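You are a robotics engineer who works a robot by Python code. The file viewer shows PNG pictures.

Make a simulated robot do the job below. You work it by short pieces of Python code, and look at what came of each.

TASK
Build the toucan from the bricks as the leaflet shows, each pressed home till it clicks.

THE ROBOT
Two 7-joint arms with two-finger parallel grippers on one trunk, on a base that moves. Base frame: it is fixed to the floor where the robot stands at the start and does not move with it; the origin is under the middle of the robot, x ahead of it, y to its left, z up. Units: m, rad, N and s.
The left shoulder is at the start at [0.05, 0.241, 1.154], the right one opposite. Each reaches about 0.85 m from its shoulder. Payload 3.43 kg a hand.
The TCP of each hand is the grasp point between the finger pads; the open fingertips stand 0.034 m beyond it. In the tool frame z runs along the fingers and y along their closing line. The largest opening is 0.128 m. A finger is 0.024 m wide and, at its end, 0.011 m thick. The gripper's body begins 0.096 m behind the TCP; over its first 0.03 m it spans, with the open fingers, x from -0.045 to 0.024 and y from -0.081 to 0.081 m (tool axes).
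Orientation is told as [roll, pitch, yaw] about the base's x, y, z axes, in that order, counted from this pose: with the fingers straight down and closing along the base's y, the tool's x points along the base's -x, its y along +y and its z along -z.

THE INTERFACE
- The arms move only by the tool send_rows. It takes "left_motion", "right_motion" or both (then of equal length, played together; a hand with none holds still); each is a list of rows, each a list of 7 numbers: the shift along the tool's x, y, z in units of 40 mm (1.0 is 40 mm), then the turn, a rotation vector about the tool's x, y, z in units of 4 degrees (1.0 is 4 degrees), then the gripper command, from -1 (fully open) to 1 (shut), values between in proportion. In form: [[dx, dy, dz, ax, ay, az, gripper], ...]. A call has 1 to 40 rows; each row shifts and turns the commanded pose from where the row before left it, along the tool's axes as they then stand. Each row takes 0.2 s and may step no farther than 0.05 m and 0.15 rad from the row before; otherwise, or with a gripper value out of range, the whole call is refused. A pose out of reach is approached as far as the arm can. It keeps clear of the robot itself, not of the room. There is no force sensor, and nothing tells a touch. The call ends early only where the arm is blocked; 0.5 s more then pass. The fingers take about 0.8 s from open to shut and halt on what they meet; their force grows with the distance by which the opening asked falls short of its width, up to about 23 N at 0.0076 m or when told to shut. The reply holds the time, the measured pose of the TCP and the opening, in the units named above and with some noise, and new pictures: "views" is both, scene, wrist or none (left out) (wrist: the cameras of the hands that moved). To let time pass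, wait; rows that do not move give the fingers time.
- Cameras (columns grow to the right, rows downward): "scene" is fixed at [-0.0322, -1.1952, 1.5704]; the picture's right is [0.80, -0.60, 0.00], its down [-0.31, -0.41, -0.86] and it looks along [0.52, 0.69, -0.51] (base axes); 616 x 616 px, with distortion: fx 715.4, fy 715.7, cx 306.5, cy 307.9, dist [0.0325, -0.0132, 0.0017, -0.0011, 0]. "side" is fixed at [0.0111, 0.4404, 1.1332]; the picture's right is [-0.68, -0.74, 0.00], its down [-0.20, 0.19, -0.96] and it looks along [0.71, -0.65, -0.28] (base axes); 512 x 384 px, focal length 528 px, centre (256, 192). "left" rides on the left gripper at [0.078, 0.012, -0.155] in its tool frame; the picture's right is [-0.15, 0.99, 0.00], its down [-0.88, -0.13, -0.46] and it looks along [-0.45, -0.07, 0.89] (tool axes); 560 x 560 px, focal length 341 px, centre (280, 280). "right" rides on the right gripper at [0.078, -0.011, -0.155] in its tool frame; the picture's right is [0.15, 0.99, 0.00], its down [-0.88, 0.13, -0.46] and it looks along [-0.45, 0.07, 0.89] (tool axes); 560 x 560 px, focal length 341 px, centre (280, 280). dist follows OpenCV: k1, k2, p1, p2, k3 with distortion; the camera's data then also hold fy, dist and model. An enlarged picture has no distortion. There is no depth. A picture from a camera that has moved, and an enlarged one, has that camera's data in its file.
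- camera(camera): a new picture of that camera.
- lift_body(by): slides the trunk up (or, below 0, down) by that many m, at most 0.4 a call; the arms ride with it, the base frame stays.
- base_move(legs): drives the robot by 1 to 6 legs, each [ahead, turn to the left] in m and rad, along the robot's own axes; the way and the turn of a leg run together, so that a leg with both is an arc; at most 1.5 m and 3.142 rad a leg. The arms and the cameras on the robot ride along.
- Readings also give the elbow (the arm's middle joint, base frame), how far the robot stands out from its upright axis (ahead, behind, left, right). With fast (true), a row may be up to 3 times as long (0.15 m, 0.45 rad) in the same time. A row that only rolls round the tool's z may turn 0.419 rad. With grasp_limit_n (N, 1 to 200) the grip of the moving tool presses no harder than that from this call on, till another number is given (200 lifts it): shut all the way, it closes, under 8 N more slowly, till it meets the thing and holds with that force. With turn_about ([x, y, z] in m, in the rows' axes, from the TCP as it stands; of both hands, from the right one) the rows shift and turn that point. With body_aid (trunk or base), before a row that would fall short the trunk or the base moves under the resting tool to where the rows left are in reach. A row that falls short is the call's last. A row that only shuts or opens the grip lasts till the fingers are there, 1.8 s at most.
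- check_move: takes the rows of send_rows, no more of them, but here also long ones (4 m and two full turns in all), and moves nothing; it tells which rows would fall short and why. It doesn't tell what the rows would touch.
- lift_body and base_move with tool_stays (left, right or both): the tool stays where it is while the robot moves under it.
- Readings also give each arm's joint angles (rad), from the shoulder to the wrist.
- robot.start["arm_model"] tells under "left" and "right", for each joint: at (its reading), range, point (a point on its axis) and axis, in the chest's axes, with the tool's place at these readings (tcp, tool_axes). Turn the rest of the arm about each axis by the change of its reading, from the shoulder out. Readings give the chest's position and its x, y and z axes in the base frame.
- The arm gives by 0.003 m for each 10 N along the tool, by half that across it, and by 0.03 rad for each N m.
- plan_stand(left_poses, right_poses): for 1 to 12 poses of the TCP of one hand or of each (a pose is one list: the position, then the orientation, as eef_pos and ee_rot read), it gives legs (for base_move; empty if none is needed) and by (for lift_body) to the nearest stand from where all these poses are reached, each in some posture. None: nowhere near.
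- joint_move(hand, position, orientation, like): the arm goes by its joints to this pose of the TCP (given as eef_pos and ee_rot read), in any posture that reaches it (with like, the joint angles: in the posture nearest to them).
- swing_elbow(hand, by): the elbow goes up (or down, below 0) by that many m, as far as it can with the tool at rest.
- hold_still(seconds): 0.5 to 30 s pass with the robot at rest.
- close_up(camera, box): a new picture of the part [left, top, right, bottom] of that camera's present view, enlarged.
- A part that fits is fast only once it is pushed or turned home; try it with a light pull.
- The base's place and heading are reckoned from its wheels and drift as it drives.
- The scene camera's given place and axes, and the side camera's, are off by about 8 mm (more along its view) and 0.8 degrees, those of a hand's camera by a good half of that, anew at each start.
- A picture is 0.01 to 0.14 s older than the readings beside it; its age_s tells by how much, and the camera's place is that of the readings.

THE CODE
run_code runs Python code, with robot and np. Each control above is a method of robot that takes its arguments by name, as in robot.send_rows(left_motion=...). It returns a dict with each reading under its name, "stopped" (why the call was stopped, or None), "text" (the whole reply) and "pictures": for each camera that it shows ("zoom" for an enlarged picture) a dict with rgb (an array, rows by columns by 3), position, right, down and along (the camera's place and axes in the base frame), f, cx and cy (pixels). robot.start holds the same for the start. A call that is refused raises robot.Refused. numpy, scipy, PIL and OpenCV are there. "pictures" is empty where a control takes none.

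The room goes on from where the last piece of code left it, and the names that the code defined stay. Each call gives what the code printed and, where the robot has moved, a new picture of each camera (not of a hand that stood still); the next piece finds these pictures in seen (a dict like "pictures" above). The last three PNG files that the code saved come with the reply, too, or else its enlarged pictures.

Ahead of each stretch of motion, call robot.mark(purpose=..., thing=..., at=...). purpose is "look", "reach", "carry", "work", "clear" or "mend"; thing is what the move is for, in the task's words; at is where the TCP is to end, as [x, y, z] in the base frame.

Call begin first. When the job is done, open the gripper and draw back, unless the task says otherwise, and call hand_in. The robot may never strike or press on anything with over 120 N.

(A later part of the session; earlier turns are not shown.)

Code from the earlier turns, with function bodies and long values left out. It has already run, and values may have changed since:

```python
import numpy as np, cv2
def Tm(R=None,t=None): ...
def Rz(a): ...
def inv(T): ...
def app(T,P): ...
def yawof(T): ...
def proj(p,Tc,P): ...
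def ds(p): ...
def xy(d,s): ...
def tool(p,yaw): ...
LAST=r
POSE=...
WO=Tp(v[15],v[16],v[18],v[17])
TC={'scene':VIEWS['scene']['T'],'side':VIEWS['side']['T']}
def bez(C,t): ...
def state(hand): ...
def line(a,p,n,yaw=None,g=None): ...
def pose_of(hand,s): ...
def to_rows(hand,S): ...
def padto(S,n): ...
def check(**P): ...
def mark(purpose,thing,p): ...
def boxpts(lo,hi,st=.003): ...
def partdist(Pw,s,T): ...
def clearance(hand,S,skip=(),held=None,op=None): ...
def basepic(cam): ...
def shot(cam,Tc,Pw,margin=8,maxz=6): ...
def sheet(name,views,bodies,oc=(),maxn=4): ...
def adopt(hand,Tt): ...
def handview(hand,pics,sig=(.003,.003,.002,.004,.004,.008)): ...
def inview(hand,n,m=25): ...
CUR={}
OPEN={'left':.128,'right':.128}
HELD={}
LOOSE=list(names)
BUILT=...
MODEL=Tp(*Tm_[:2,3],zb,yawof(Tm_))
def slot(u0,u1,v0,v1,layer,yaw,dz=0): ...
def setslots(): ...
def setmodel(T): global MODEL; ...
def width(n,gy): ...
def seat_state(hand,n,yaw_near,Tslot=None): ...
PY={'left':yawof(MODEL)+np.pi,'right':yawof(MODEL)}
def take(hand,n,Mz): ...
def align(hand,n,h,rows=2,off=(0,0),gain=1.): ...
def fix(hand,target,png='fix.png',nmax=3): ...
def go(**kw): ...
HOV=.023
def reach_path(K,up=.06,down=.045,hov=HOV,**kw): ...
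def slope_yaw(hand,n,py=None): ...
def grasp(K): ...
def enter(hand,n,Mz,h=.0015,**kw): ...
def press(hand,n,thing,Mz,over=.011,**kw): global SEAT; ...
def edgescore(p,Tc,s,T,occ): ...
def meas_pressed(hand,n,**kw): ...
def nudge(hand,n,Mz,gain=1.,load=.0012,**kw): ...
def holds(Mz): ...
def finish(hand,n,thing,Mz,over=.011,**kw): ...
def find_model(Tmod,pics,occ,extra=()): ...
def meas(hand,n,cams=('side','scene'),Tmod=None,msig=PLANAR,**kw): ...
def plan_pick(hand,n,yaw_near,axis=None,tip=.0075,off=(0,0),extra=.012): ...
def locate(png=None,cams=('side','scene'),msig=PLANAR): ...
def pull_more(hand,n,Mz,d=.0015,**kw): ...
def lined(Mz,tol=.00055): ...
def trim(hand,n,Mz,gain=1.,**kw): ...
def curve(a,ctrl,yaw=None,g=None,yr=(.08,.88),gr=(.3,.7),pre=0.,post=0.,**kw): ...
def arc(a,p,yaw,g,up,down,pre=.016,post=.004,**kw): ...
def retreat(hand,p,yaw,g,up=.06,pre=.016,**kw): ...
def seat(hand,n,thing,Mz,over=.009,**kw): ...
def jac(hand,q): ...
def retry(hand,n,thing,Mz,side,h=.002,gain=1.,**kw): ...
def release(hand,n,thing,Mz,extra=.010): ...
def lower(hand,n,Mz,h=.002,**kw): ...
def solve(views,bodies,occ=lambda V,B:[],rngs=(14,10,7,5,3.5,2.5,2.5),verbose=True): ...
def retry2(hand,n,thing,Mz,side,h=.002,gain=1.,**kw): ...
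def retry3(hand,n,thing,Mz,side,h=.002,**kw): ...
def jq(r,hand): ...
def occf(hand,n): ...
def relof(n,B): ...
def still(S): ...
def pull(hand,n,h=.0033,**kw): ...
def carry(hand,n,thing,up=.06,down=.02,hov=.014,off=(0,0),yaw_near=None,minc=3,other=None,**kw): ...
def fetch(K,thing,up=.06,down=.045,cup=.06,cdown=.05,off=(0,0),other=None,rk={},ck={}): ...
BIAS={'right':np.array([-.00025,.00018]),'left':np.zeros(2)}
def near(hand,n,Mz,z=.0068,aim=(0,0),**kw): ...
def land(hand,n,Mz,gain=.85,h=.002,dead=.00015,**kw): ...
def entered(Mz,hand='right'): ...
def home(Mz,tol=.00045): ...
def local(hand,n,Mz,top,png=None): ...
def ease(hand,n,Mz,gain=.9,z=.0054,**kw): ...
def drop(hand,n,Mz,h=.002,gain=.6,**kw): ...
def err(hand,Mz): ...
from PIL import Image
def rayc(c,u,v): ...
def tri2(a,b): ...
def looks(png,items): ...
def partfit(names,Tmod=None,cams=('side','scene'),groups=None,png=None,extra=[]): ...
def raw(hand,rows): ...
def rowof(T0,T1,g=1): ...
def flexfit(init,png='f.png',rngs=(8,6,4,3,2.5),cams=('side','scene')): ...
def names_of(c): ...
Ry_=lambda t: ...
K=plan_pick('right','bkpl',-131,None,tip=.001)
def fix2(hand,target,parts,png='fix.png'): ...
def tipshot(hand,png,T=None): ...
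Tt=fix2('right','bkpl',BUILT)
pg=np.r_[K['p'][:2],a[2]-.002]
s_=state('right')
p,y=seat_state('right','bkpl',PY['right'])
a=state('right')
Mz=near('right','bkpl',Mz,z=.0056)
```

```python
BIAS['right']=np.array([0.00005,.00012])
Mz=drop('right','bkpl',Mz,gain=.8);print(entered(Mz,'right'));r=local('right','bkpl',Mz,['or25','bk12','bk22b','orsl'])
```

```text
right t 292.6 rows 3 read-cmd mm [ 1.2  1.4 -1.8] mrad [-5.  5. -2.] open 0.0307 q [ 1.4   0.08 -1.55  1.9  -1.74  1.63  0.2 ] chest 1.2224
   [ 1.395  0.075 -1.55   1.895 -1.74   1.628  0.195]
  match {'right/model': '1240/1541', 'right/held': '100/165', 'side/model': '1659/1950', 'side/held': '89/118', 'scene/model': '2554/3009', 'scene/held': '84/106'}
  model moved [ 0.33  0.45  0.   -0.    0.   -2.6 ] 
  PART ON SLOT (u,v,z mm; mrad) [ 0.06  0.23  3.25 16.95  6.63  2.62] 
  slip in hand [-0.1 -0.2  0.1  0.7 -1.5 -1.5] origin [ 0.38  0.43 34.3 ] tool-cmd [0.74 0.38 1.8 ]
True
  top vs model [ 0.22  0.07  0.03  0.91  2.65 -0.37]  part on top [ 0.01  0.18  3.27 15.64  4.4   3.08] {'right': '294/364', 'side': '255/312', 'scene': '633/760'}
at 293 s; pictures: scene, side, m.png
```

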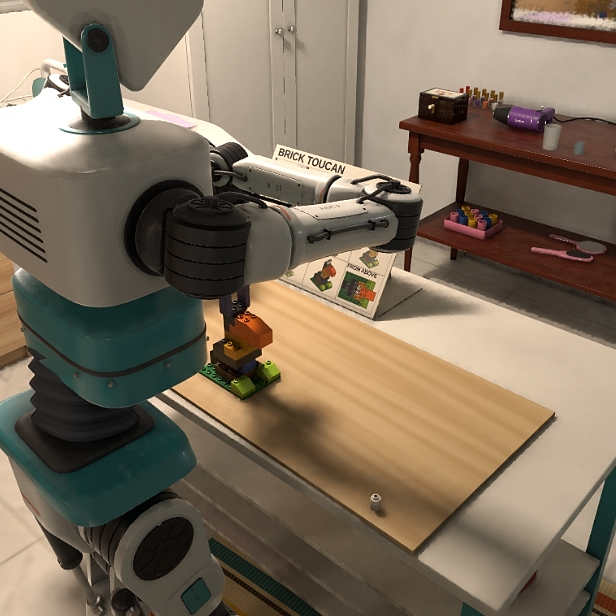

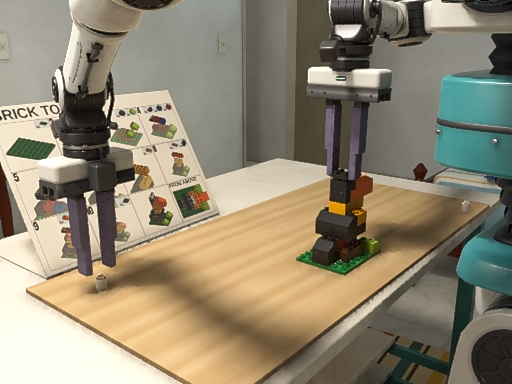

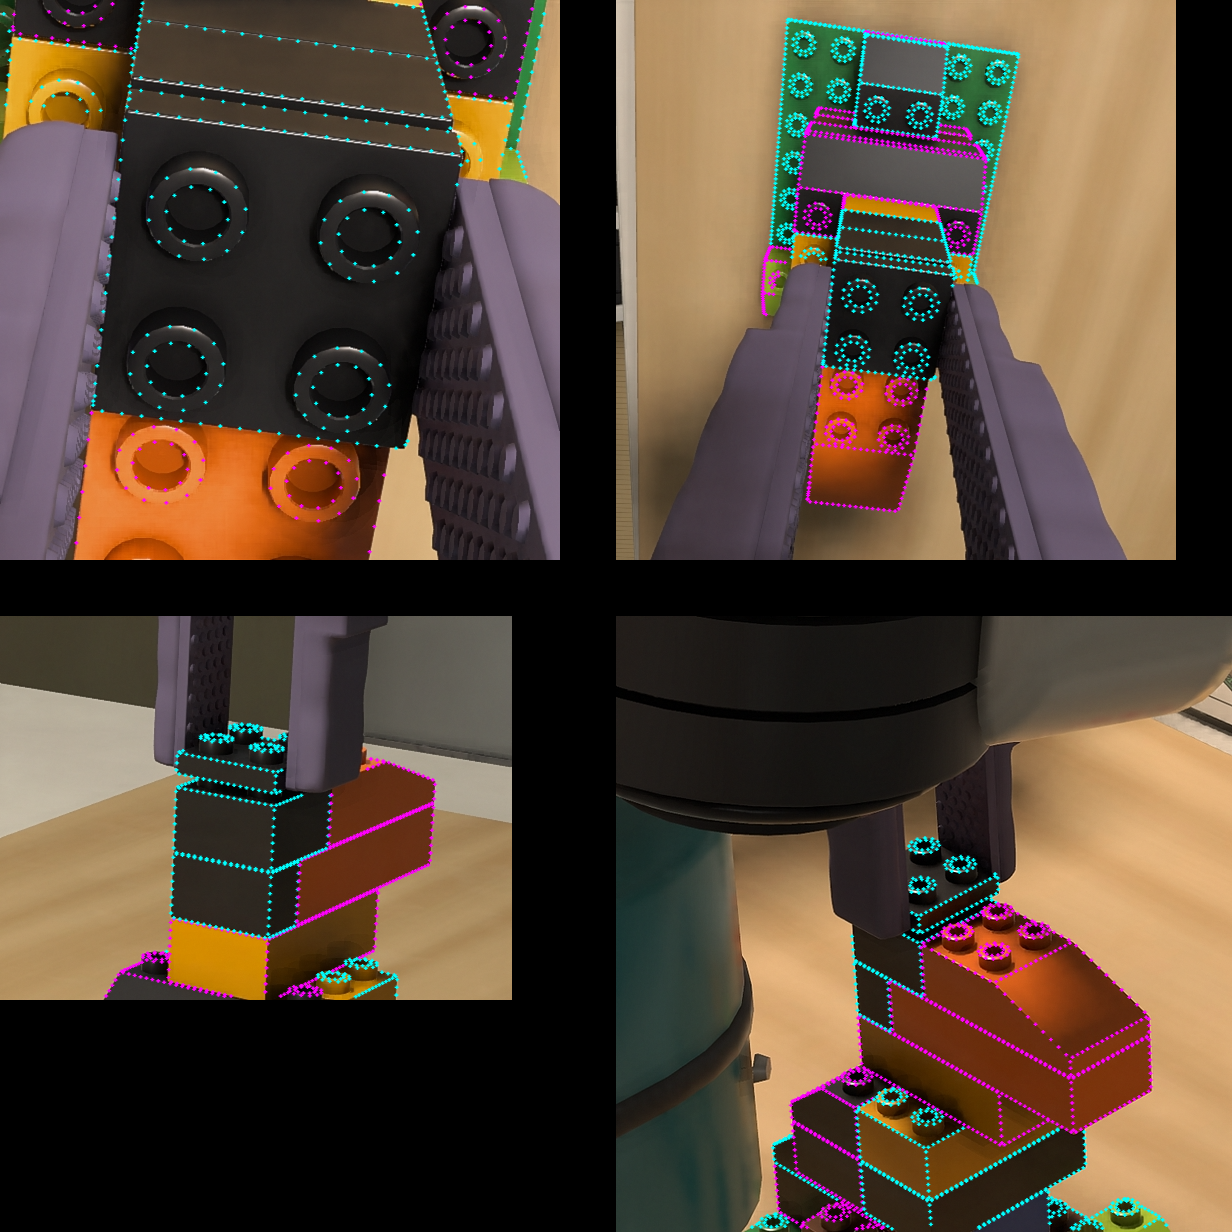

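```python
print(LAST['t'],state('right'),BUILT[-3:],LOOSE,(Mz['rel']*1e3).round(2))
Mz=meas('right','bkpl')
assert entered(Mz,'right') and 'bkpl' not in BUILT
Mz=press('right','bkpl','small black plate',Mz,.009);print(home(Mz));r=local('right','bkpl',Mz,['or25','bk12','bk22b','orsl'])
```

```text
292.6 [ 0.543  -0.2421  0.9479 -1.4214  1.    ] ['or25', 'bk22b', 'orsl'] ['white1', 'white2'] [ 0.06  0.23  3.25 16.95  6.63  2.62]
  match {'right/model': '1231/1541', 'right/held': '100/165', 'side/model': '1659/1950', 'side/held': '86/118', 'scene/model': '2560/3010', 'scene/held': '83/106'}
  model moved [ 0.34  0.45  0.   -0.    0.   -2.57] 
  PART ON SLOT (u,v,z mm; mrad) [ 0.05  0.24  3.24 16.91  6.65  2.39] 
  slip in hand [-0.1 -0.2  0.1  0.8 -1.5 -1.3] origin [ 0.37  0.44 34.32] tool-cmd [0.74 0.39 1.81]
  (resting on the studs)
  tool-cmd [0.74 0.39 1.81]
right t 293.5 rows 3 read-cmd mm [ 1.6  0.6 -8.8] mrad [-5.  4. -2.] open 0.0307 q [ 1.39  0.07 -1.56  1.89 -1.74  1.62  0.19] chest 1.2223
  match {'right/model': '1242/1536', 'right/held': '98/165', 'side/model': '1669/1974', 'side/held': '85/118', 'scene/model': '2594/3068', 'scene/held': '70/95'}
  model moved [ 0.06  0.   -0.   -0.    0.    0.17] 
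  PART ON SLOT (u,v,z mm; mrad) [ 0.01  0.21  0.09 24.03 11.28  6.45] 
  slip in hand [-0.1 -0.3 -0.3  2.2  0.1 -3.7] origin [ 0.49  0.39 34.05] tool-cmd [0.78 0.28 8.82]
True
  top vs model [ 0.09  0.11 -0.07  1.17  0.95 -0.02]  part on top [ 0.01  0.2   0.15 22.92 10.42  6.7 ] {'right': '278/342', 'side': '256/302', 'scene': '632/750'}
at 294 s; pictures: scene, right, side, m.png
```

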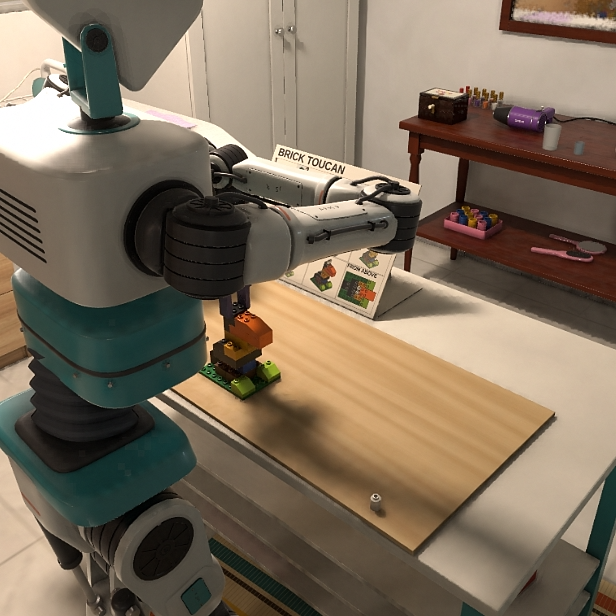

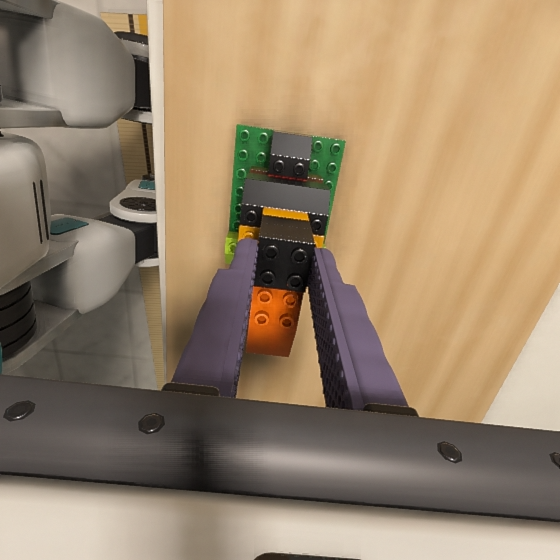

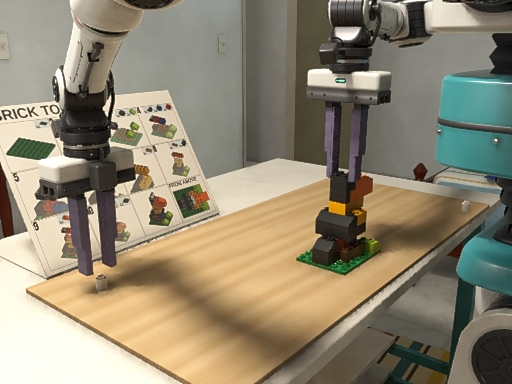

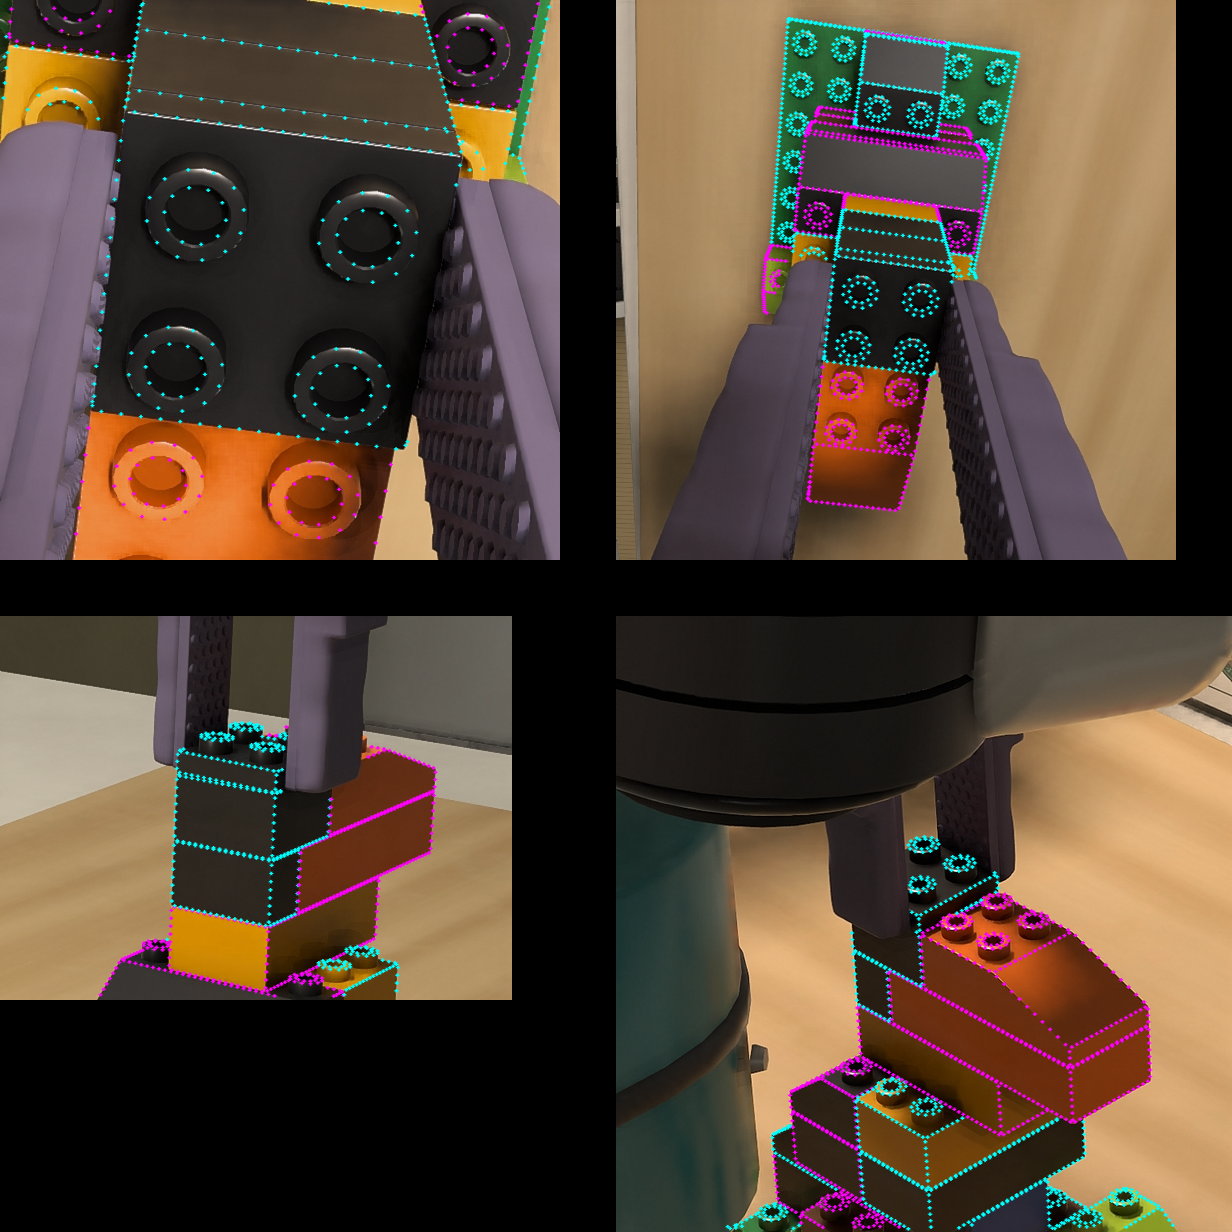

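```python
HEAD=[[-.016,-.016,.121],[.03,.016,.17],[-.016,.016,.17],[.03,-.016,.121]]
def seam(png,extra=[]):
    ims=[]
    for c in('side','scene'):
        z=shot(c,TC[c],app(MODEL,np.array(HEAD)),3);uv=proj(z,TC[c],app(MODEL,np.array([[.003,0,.146]])))[0].astype(int)
        x0=int(np.clip(uv[0]-130,0,z['rgb'].shape[1]-260));y0=int(np.clip(uv[1]-130,0,z['rgb'].shape[0]-260))
        ims.append(np.array(Image.fromarray(z['rgb'][y0:y0+260,x0:x0+260]).resize((780,780),Image.LANCZOS)))
    ims+=[np.array(Image.fromarray(e).resize((780,780),Image.LANCZOS)) for e in extra]
    Image.fromarray((255*(np.hstack(ims)/255.)**.5).astype(np.uint8)).save(png)
seam('s.png')
Image.fromarray((255*(np.array(Image.fromarray(Mz['V']['right']['pics'][0][0]['rgb'][:260]).resize((1400,650),Image.LANCZOS))/255.)**.6).astype(np.uint8)).save('h.png')
```

```text
at 294 s; pictures: s.png, h.png
```

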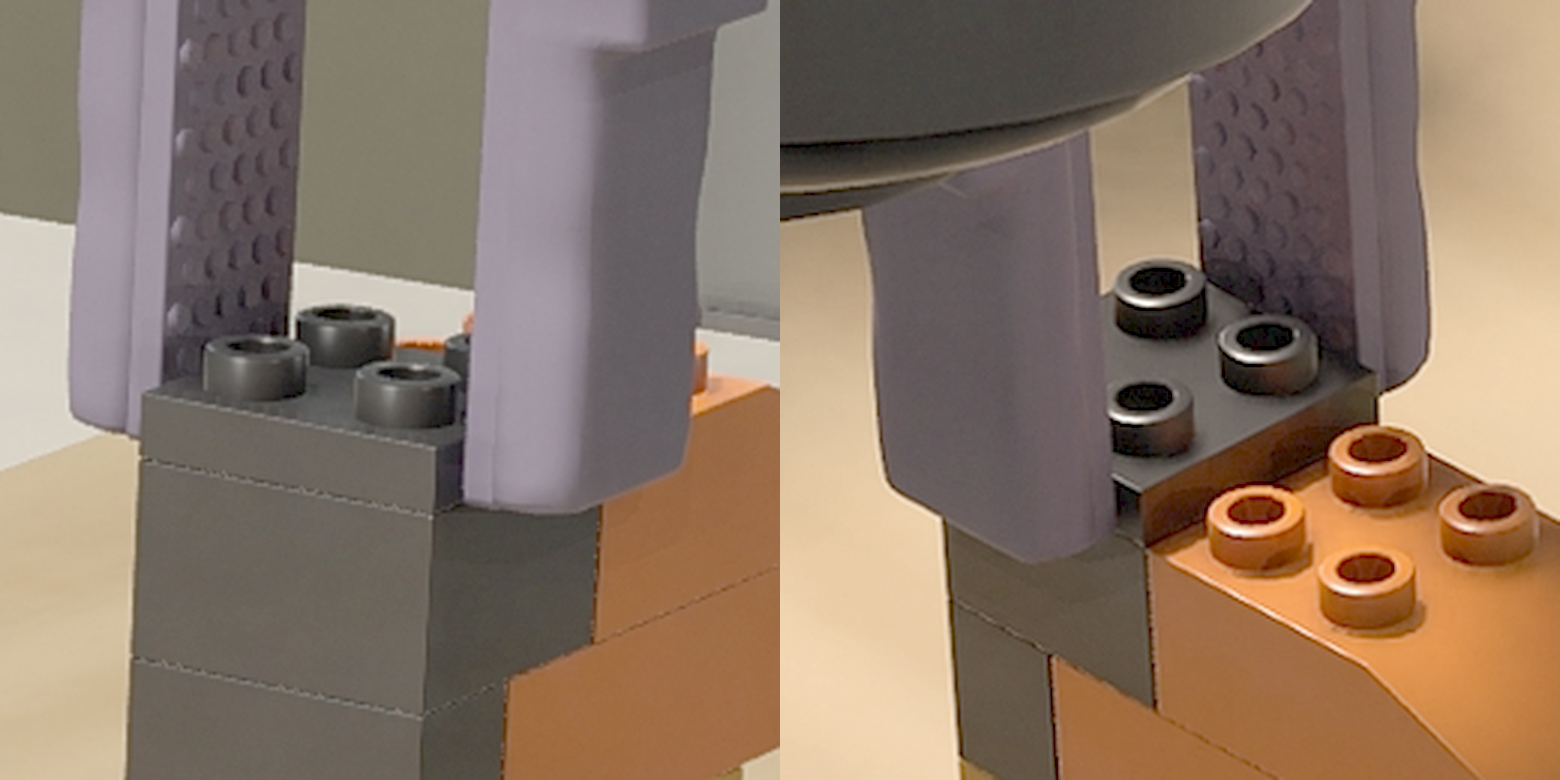

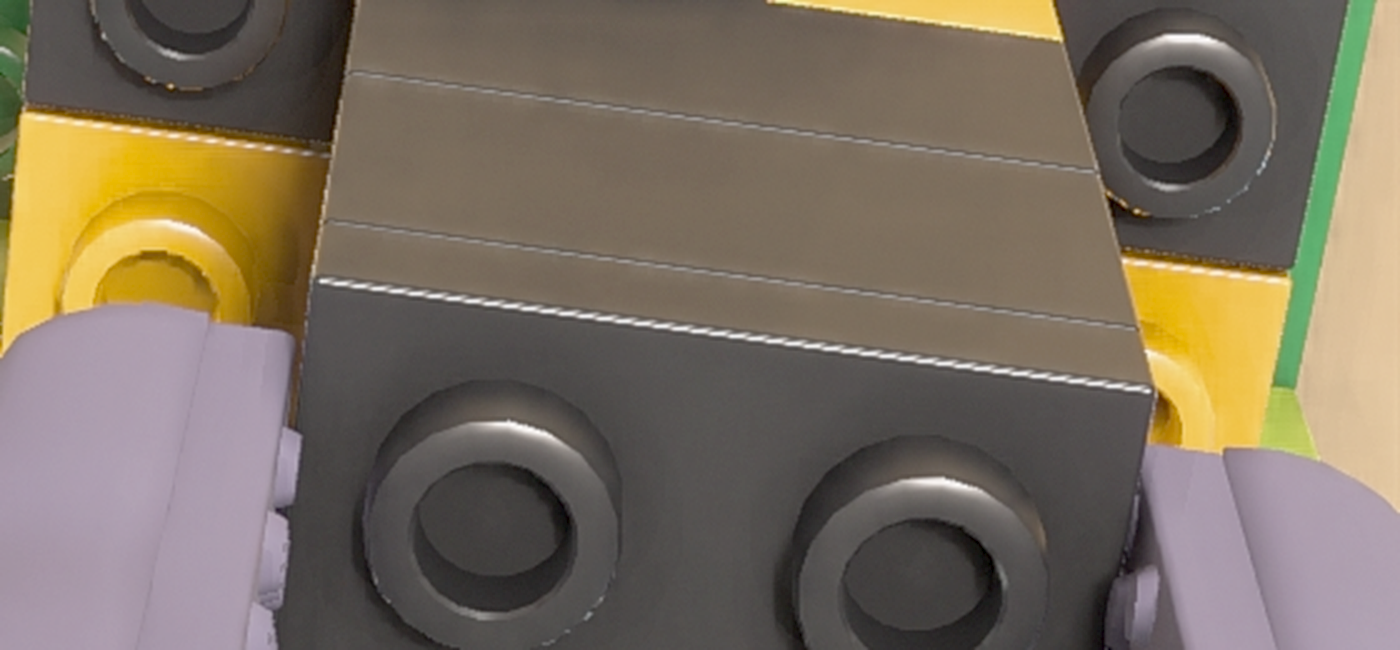

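```python
setmodel(Mz['Tm']);H=HELD['bkpl'];HELD['bkpl']=Tm(tool([0,0,0],0)[:3,:3].T@Rz(yawof(tool([0,0,0],0)@H)),H[:3,3])
Mz=pull('right','bkpl',h=.003);Mz['n']='bkpl';print(holds(Mz));seam('s.png')
```

```text
right t 294.5 rows 4 read-cmd mm [1.  2.  0.8] mrad [-1.  3. -1.] open 0.0307 q [ 1.4   0.07 -1.55  1.89 -1.74  1.63  0.19] chest 1.2215
  match {'right/model': '1216/1537', 'right/held': '113/181', 'side/model': '1665/1967', 'side/held': '90/118', 'scene/model': '2550/3055', 'scene/held': '75/101'}
  model moved [ 0.96  0.11  1.82 -3.48 -0.18 -0.84] 
  PART ON SLOT (u,v,z mm; mrad) [0.05 0.12 0.15 9.43 6.86 3.13] 
  slip in hand [-0.2 -0.5 -0.2 -0.4  2.1 -0.6] origin [ 0.42  0.31 34.11] tool-cmd [ 1.42  0.32 -1.24]
True
at 295 s; pictures: scene, side, m.png, s.png
```

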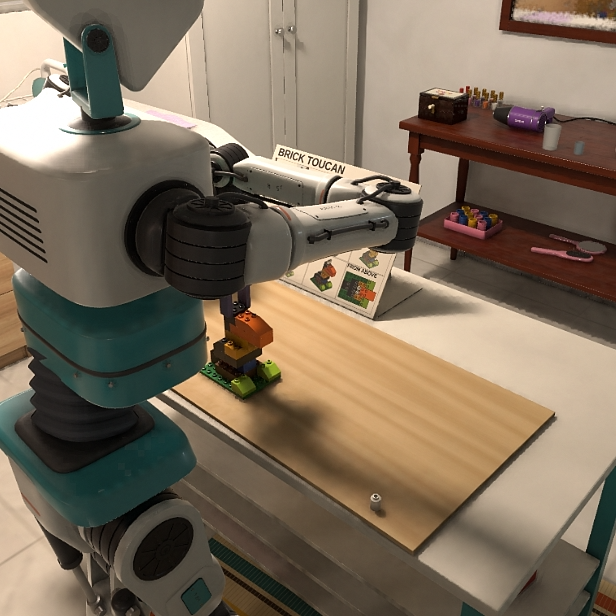

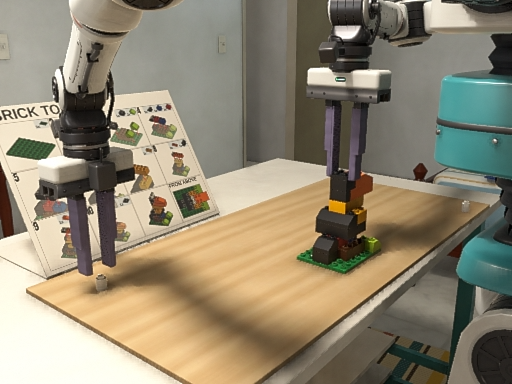

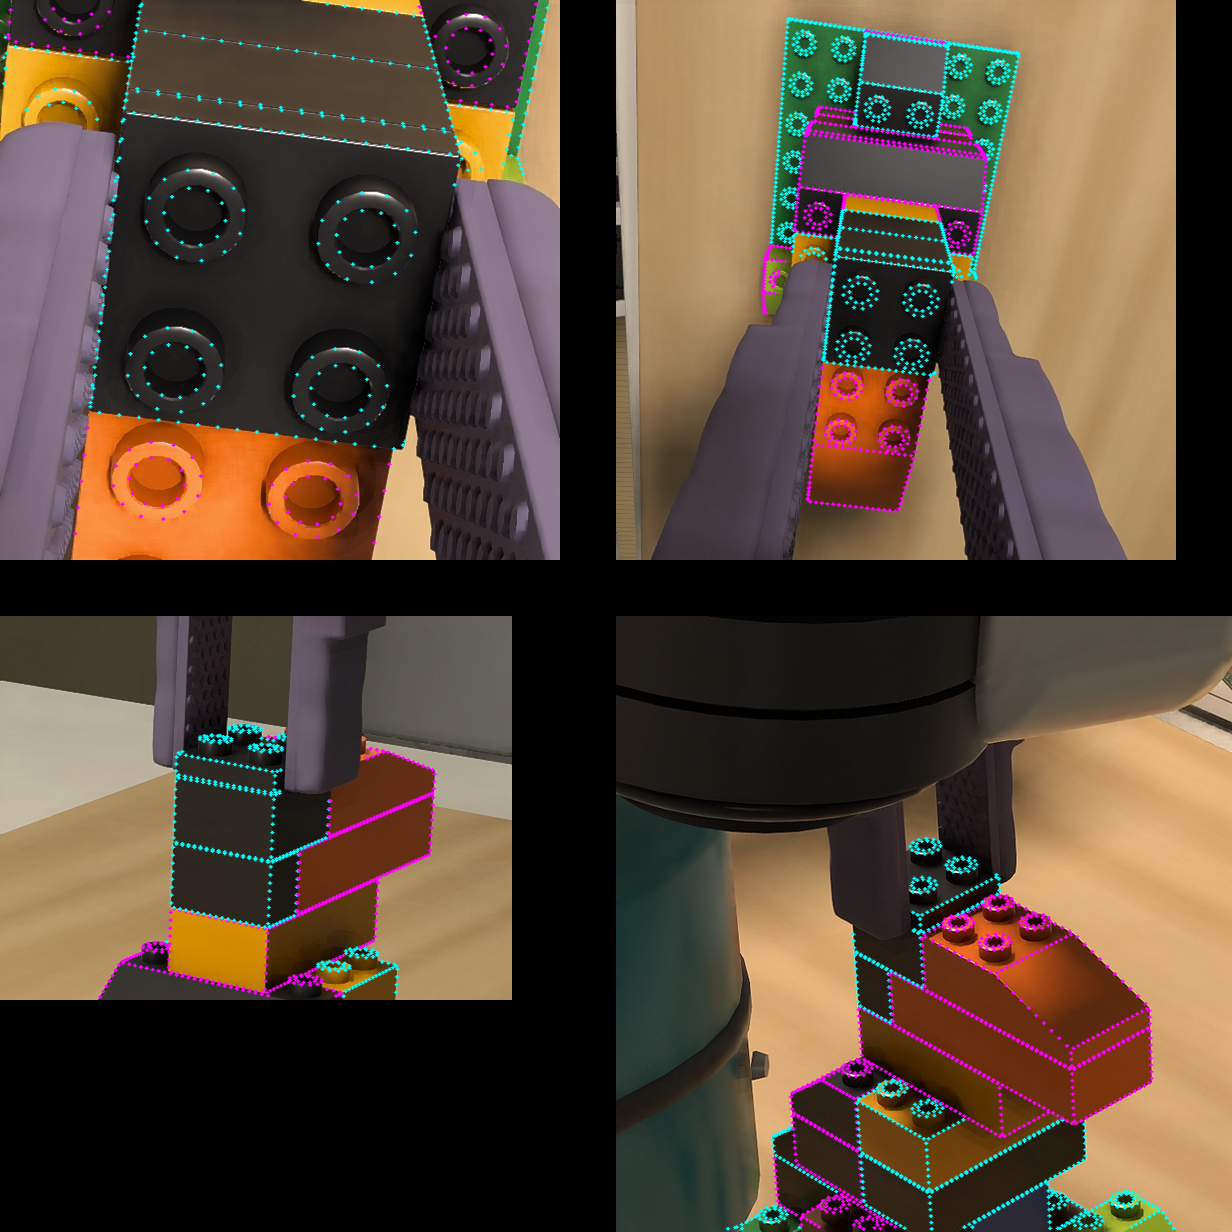

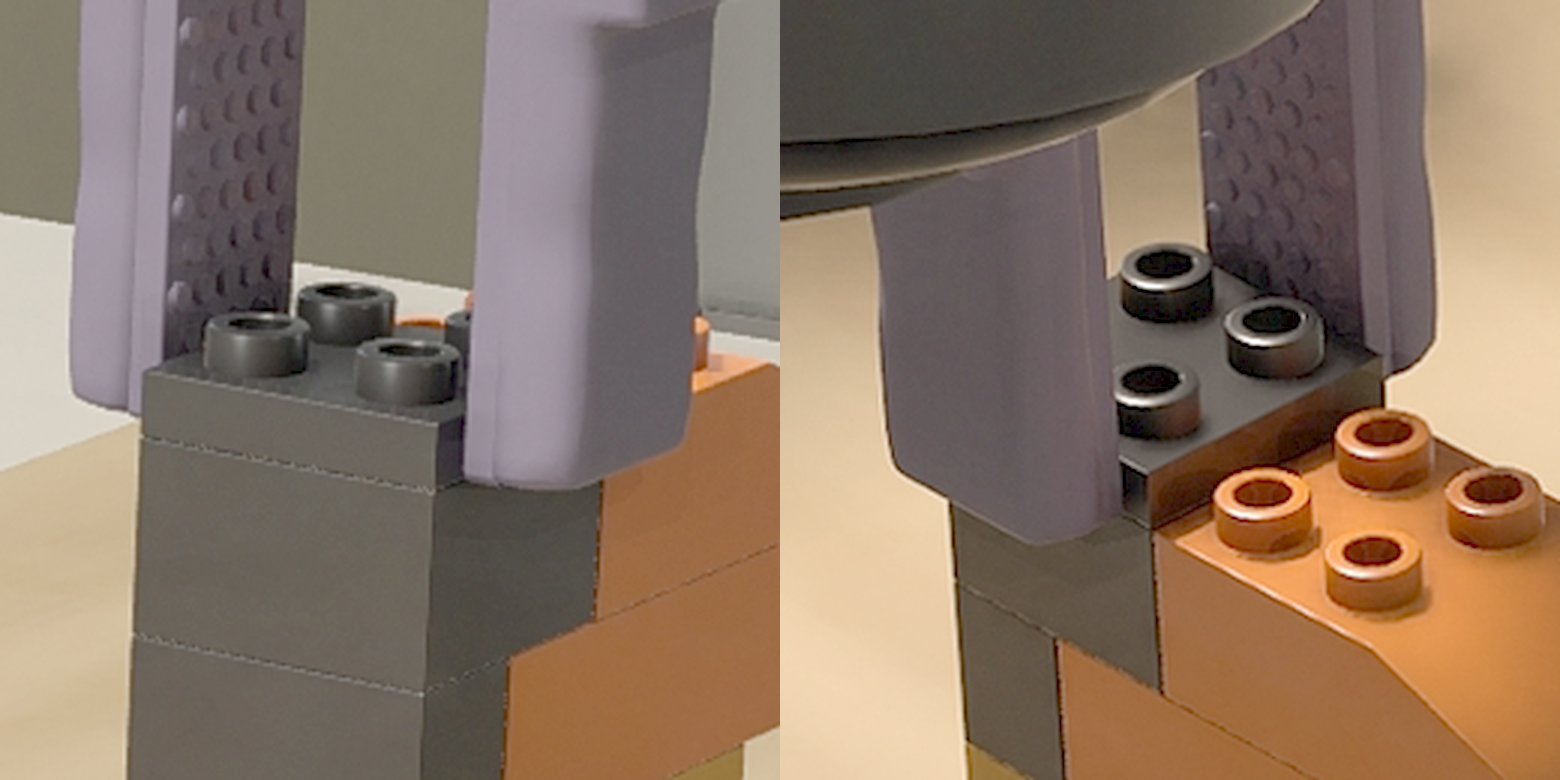

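```python
release('right','bkpl','small black plate',Mz)
for yw in(-81,-100,-60):
    K=plan_pick('right','white2',yw,None,tip=.009,extra=.014);S=still(reach_path(K,up=.035,down=.07,pre=.012));t=check(right=np.vstack([S,np.r_[K['p'],K['yaw'],K['g']]]));print(yw,t[:300])
```

```text
located: moved [ 0.17  0.37  0.   -0.    0.    0.91] at [ 0.5024 -0.32  ] [[1624, 2113], [1904, 2153]]
right white2 14 turn 0 path {'orsl': (4.9, 0), 'bk22b': (3.8, 0), 'bkpl': (3.8, 0), 'white2': (13.5, 14)}
   at grasp {'white2': (7.3, 0)}
-81 right hand would fall short: row 8, 9 (row 8: joint 4 at its end (1 is at the shoulder); short by 0.01 m and 0.0 rad; another posture of the arm reaches the last pose; with body_aid the robot looks for a place from which the rows are in reach)
right white2 14 turn -19 path {'orsl': (4.9, 0), 'bk22b': (3.8, 0), 'bkpl': (3.8, 0), 'white2': (13.5, 14)}
   at grasp {'white2': (7.3, 0)}
-100 right hand would fall short: row 8, 9 (row 8: joint 4 at its end (1 is at the shoulder); short by 0.01 m and 0.017 rad; another posture of the arm reaches the last pose; with body_aid the robot looks for a place from which the rows are in reach)
right white2 14 turn 21 path {'orsl': (4.9, 0), 'bk22b': (3.8, 0), 'bkpl': (3.8, 0), 'white2': (13.5, 14)}
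   at grasp {'white2': (7.3, 0)}
-60 right hand would fall short: row 8, 9 (row 8: joint 4 at its end (1 is at the shoulder); short by 0.01 m and 0.017 rad; another posture of the arm reaches the last pose; with body_aid the robot looks for a place from which the rows are in reach)
at 296 s; pictures: scene, right, side, 1584_zoom.png, 1585_zoom.png
```

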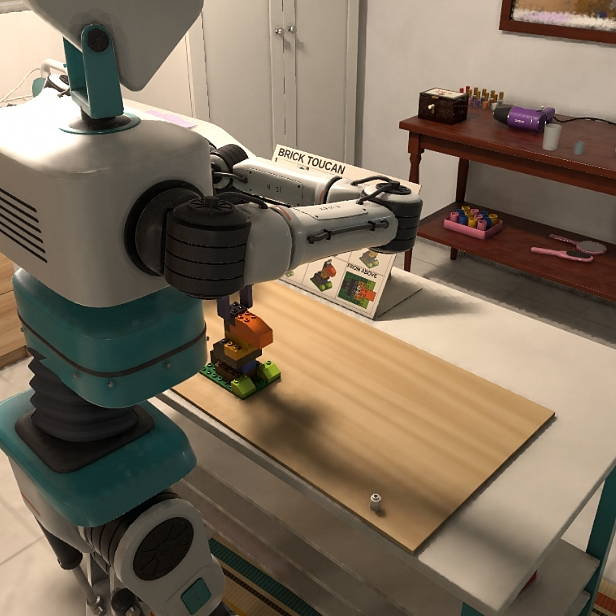

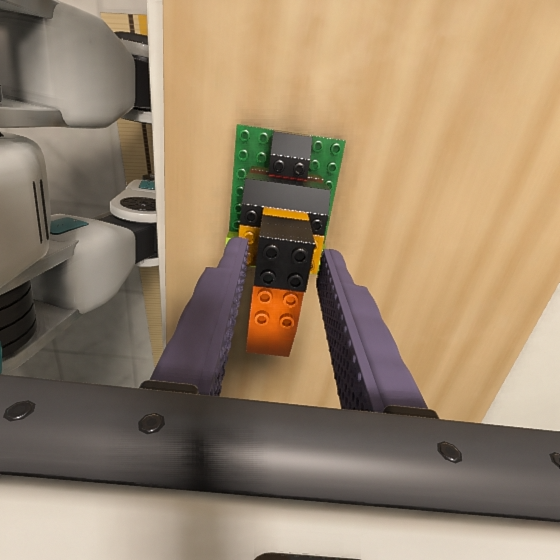

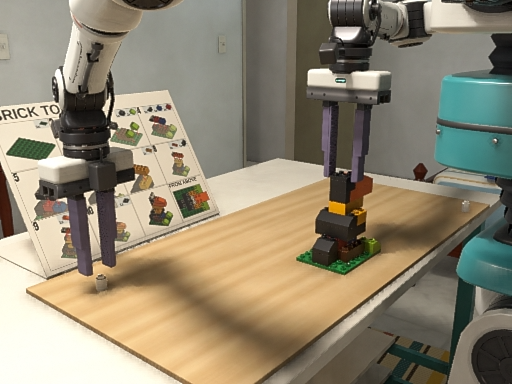

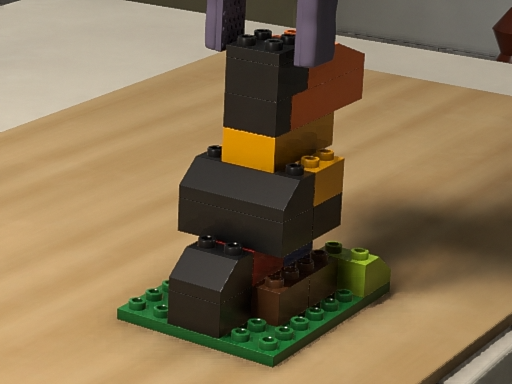

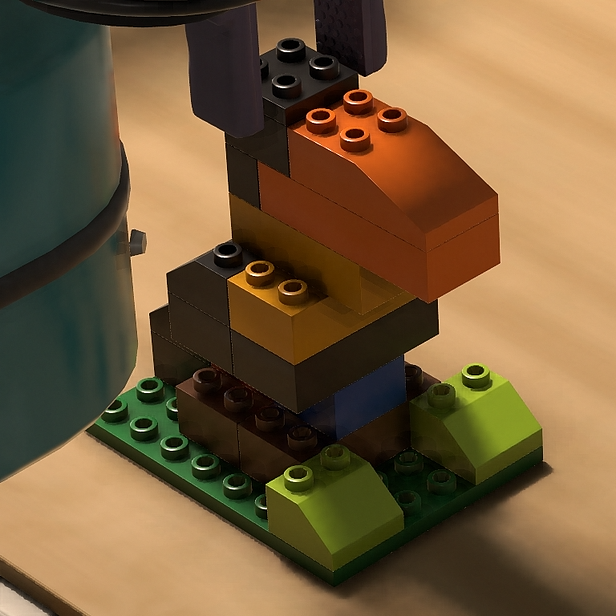

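```python
K=plan_pick('right','white2',-81,None,tip=.009,extra=.014);a=state('right');ph=K['p']+[0,0,HOV];Zv=np.array([0,0,1.])
def P3(d,s,z): return np.r_[xy(d,s)[:2],z]
for dm in(.50,.54,.58):
    S=still(curve(a,[a[:3]+Zv*.028,a[:3]+Zv*.04,P3(dm,-.52,.94),P3(dm-.07,-.70,.86),ph+Zv*.025,ph],yaw=K['yaw'],g=K['g'],pre=.012,post=.004,yr=(.2,.88),gr=(.25,.6)))
    t=check(right=np.vstack([S,np.r_[K['p'],K['yaw'],K['g']]]));print(dm,len(S),t[:200],clearance('right',S))
    print([(*ds(s_[:3]).round(3),round(s_[2],3),round(float(np.linalg.norm(s_[:3]+Zv*.181-(np.array(LAST['chest position'])+np.array(LAST['chest axes']).T@[.05,-.2412,0]+(WO[:3,3])))),3)) for s_ in S[::2]])
```

```text
0.5 15 every row is in reach {'orsl': (4.9, 0), 'bk22b': (3.8, 0), 'bkpl': (3.8, 0), 'white2': (13.5, 14)}
[(np.float64(0.501), np.float64(-0.321), np.float64(0.957), 0.391), (np.float64(0.496), np.float64(-0.379), np.float64(0.963), 0.347), (np.float64(0.485), np.float64(-0.46), np.float64(0.943), 0.299), (np.float64(0.47), np.float64(-0.54), np.float64(0.919), 0.268), (np.float64(0.451), np.float64(-0.618), np.float64(0.893), 0.26), (np.float64(0.43), np.float64(-0.686), np.float64(0.867), 0.274), (np.float64(0.417), np.float64(-0.717), np.float64(0.845), 0.291), (np.float64(0.417), np.float64(-0.717), np.float64(0.837), 0.296)]
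0.54 15 every row is in reach {'orsl': (4.9, 0), 'bk22b': (3.8, 0), 'bkpl': (3.8, 0), 'white2': (13.5, 14)}
[(np.float64(0.501), np.float64(-0.321), np.float64(0.958), 0.391), (np.float64(0.505), np.float64(-0.38), np.float64(0.963), 0.353), (np.float64(0.503), np.float64(-0.464), np.float64(0.942), 0.312), (np.float64(0.492), np.float64(-0.545), np.float64(0.917), 0.287), (np.float64(0.471), np.float64(-0.624), np.float64(0.891), 0.279), (np.float64(0.441), np.float64(-0.69), np.float64(0.865), 0.284), (np.float64(0.417), np.float64(-0.717), np.float64(0.845), 0.292), (np.float64(0.417), np.float64(-0.717), np.float64(0.837), 0.296)]
0.58 15 every row is in reach {'orsl': (4.9, 0), 'bk22b': (3.8, 0), 'bkpl': (3.8, 0), 'white2': (13.5, 14)}
[(np.float64(0.501), np.float64(-0.321), np.float64(0.958), 0.391), (np.float64(0.515), np.float64(-0.382), np.float64(0.962), 0.359), (np.float64(0.521), np.float64(-0.467), np.float64(0.941), 0.327), (np.float64(0.514), np.float64(-0.551), np.float64(0.916), 0.306), (np.float64(0.491), np.float64(-0.631), np.float64(0.888), 0.297), (np.float64(0.451), np.float64(-0.694), np.float64(0.863), 0.294), (np.float64(0.418), np.float64(-0.717), np.float64(0.845), 0.292), (np.float64(0.417), np.float64(-0.717), np.float64(0.837), 0.296)]
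at 296 s; pictures: scene, side
```

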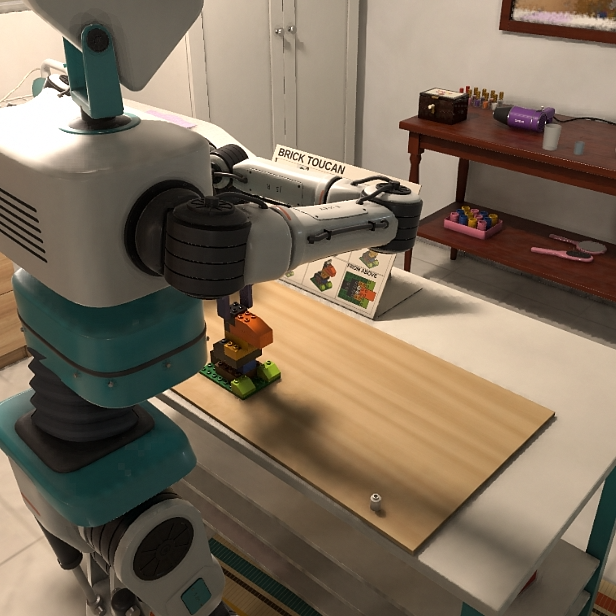

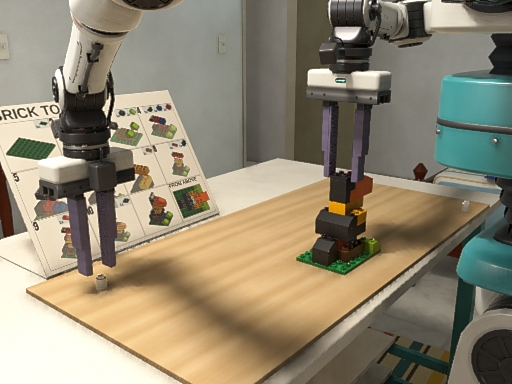

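```python
dm=.545
S=still(curve(a,[a[:3]+Zv*.03,a[:3]+Zv*.045,P3(dm,-.52,.945),P3(dm-.07,-.70,.86),ph+Zv*.025,ph],yaw=K['yaw'],g=K['g'],pre=.012,post=.004,yr=(.2,.88),gr=(.25,.6)))
t=check(right=S);c_=clearance('right',S);print(t,c_);assert 'every row' in t and all(v[0]>3 for v in c_.values())
mark('reach','first white round brick',K['p']);go(right=S);Tt=fix('right','white2');tipshot('right','t.png')
```

```text
every row is in reach {'orsl': (4.9, 0), 'bk22b': (3.8, 0), 'bkpl': (3.8, 0), 'white2': (13.5, 14)}
right t 299.1 rows 15 read-cmd mm [-0.2  3.3  1.3] mrad [-2. -4. -3.] open 0.0298 q [ 1.06  1.56 -1.75  2.36 -2.11  1.12 -0.7 ] chest 1.2254
  match {'right/white2': '72/95'}
  tool seen-cmd mm [-2.18  2.76  0.7 ] mrad [-0.2  0.  -0.1]
at 299 s; pictures: scene, right, side, fix.png, t.png
```

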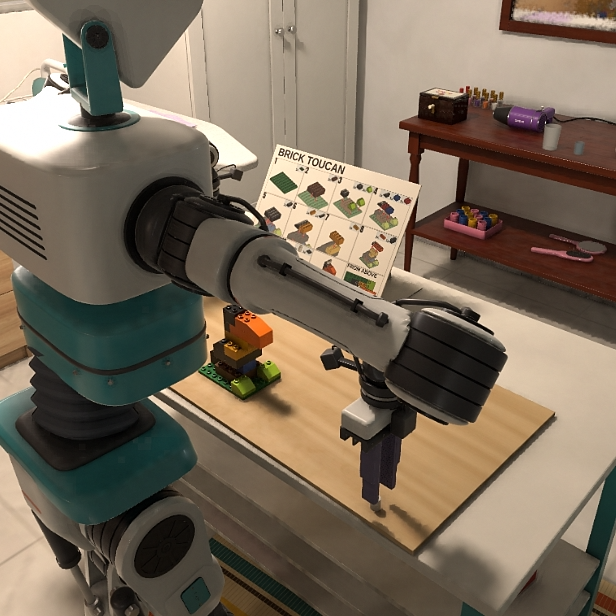

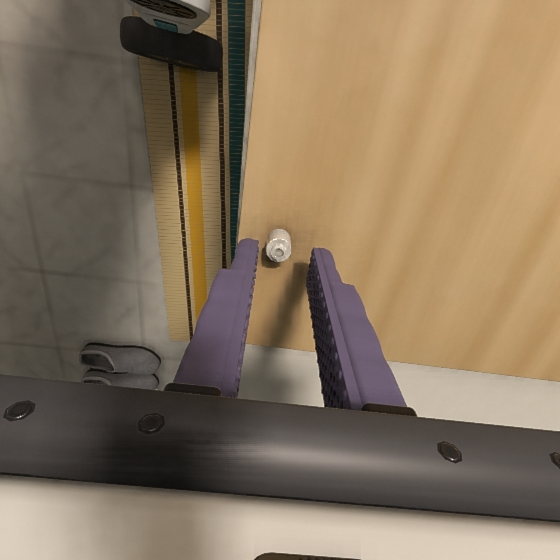

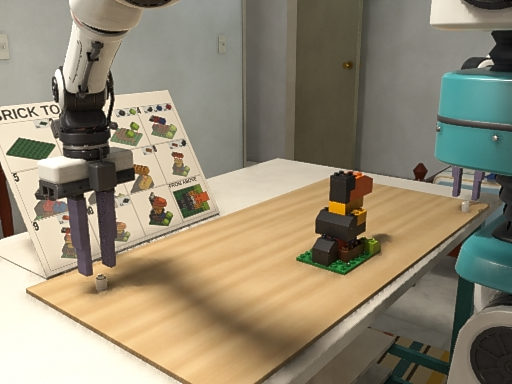

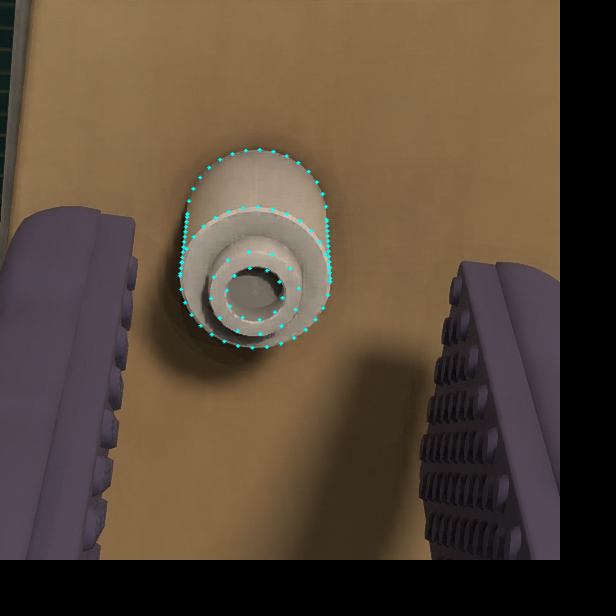

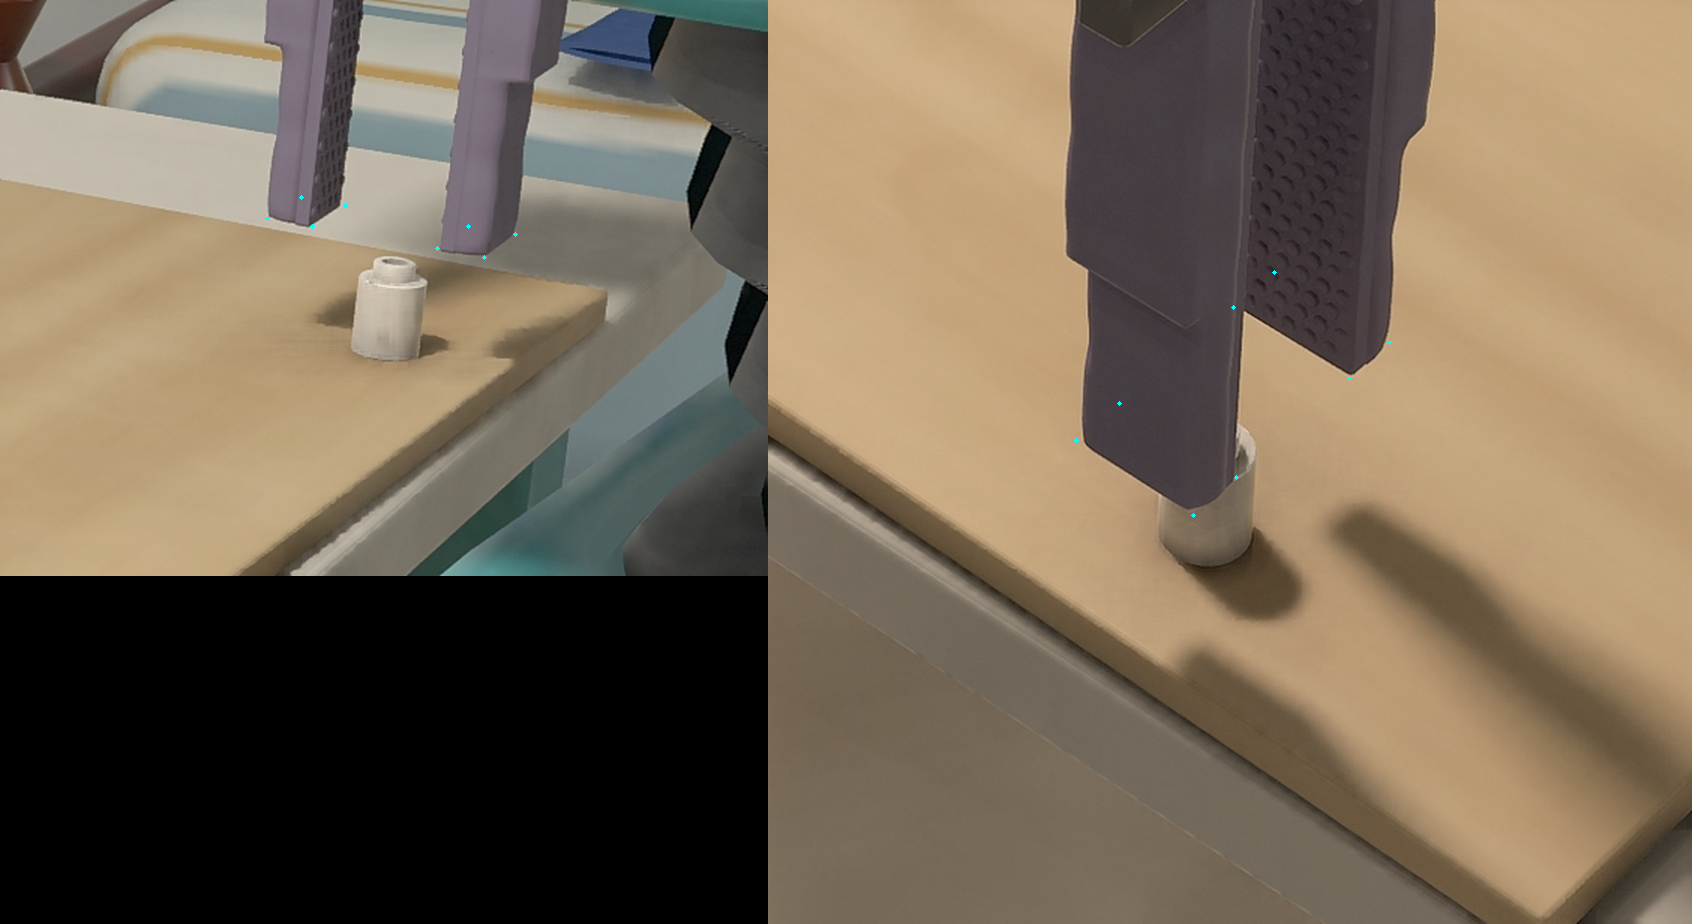

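```python
def grasp2(K,gain=.8):
    hand,n=K['hand'],K['n'];a=state(hand);pg=np.r_[a[:2]+gain*(K['p'][:2]-a[:2]),K['p'][2]]
    S=still(curve(a,[[*pg[:2],a[2]-.003],[*pg[:2],a[2]-.008],pg],yaw=K['yaw'],g=K['g'],yr=(0,.5),vmax=.012));go(**{hand:S})
    fix(hand,n);e=(inv(CUR[hand])@POSE[n])[:3,3];print('  part in tool',(e*1e3).round(2),'wanted',((inv(tool(K['p'],K['yaw']))@POSE[n])[:3,3]*1e3).round(2));return e
def shut(K):
    hand,n=K['hand'],K['n'];s_=state(hand);s_[4]=1;go(**{hand:np.array([s_])})
    H=inv(CUR[hand])@POSE[n];H[1,3]=.0004 if hand=='right' else .0001;HELD[n]=H;LOOSE.remove(n)
    if abs(OPEN[hand]-K['w'])>.003: raise RuntimeError(f"opening {OPEN[hand]} but width {K['w']}")
e=grasp2(K)
if abs(e[1])<.0016 and abs(e[0])<.002: shut(K);print(HELD['white2'][:3,3]*1e3)
tipshot('right','t.png')
```

```text
right t 300.2 rows 4 read-cmd mm [3.6 0.2 0.1] mrad [-2. -4. -3.] open 0.0298 q [ 1.02  1.51 -1.78  2.33 -2.17  1.07 -0.65] chest 1.2254
  match {'right/white2': '68/95'}
  tool seen-cmd mm [1.18 0.07 0.03] mrad [-0.3  0.2 -0.2]
  part in tool [-0.75 -0.62 42.97] wanted [ 0.  0. 43.]
right t 301.0 rows 1 read-cmd mm [ 2.2 -0.   0.2] mrad [-2. -4. -2.] open 0.0146 q [ 1.02  1.51 -1.78  2.33 -2.17  1.07 -0.65] chest 1.2254
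[-0.7482  0.4    42.9663]
at 301 s; pictures: scene, right, side, fix.png, t.png
```

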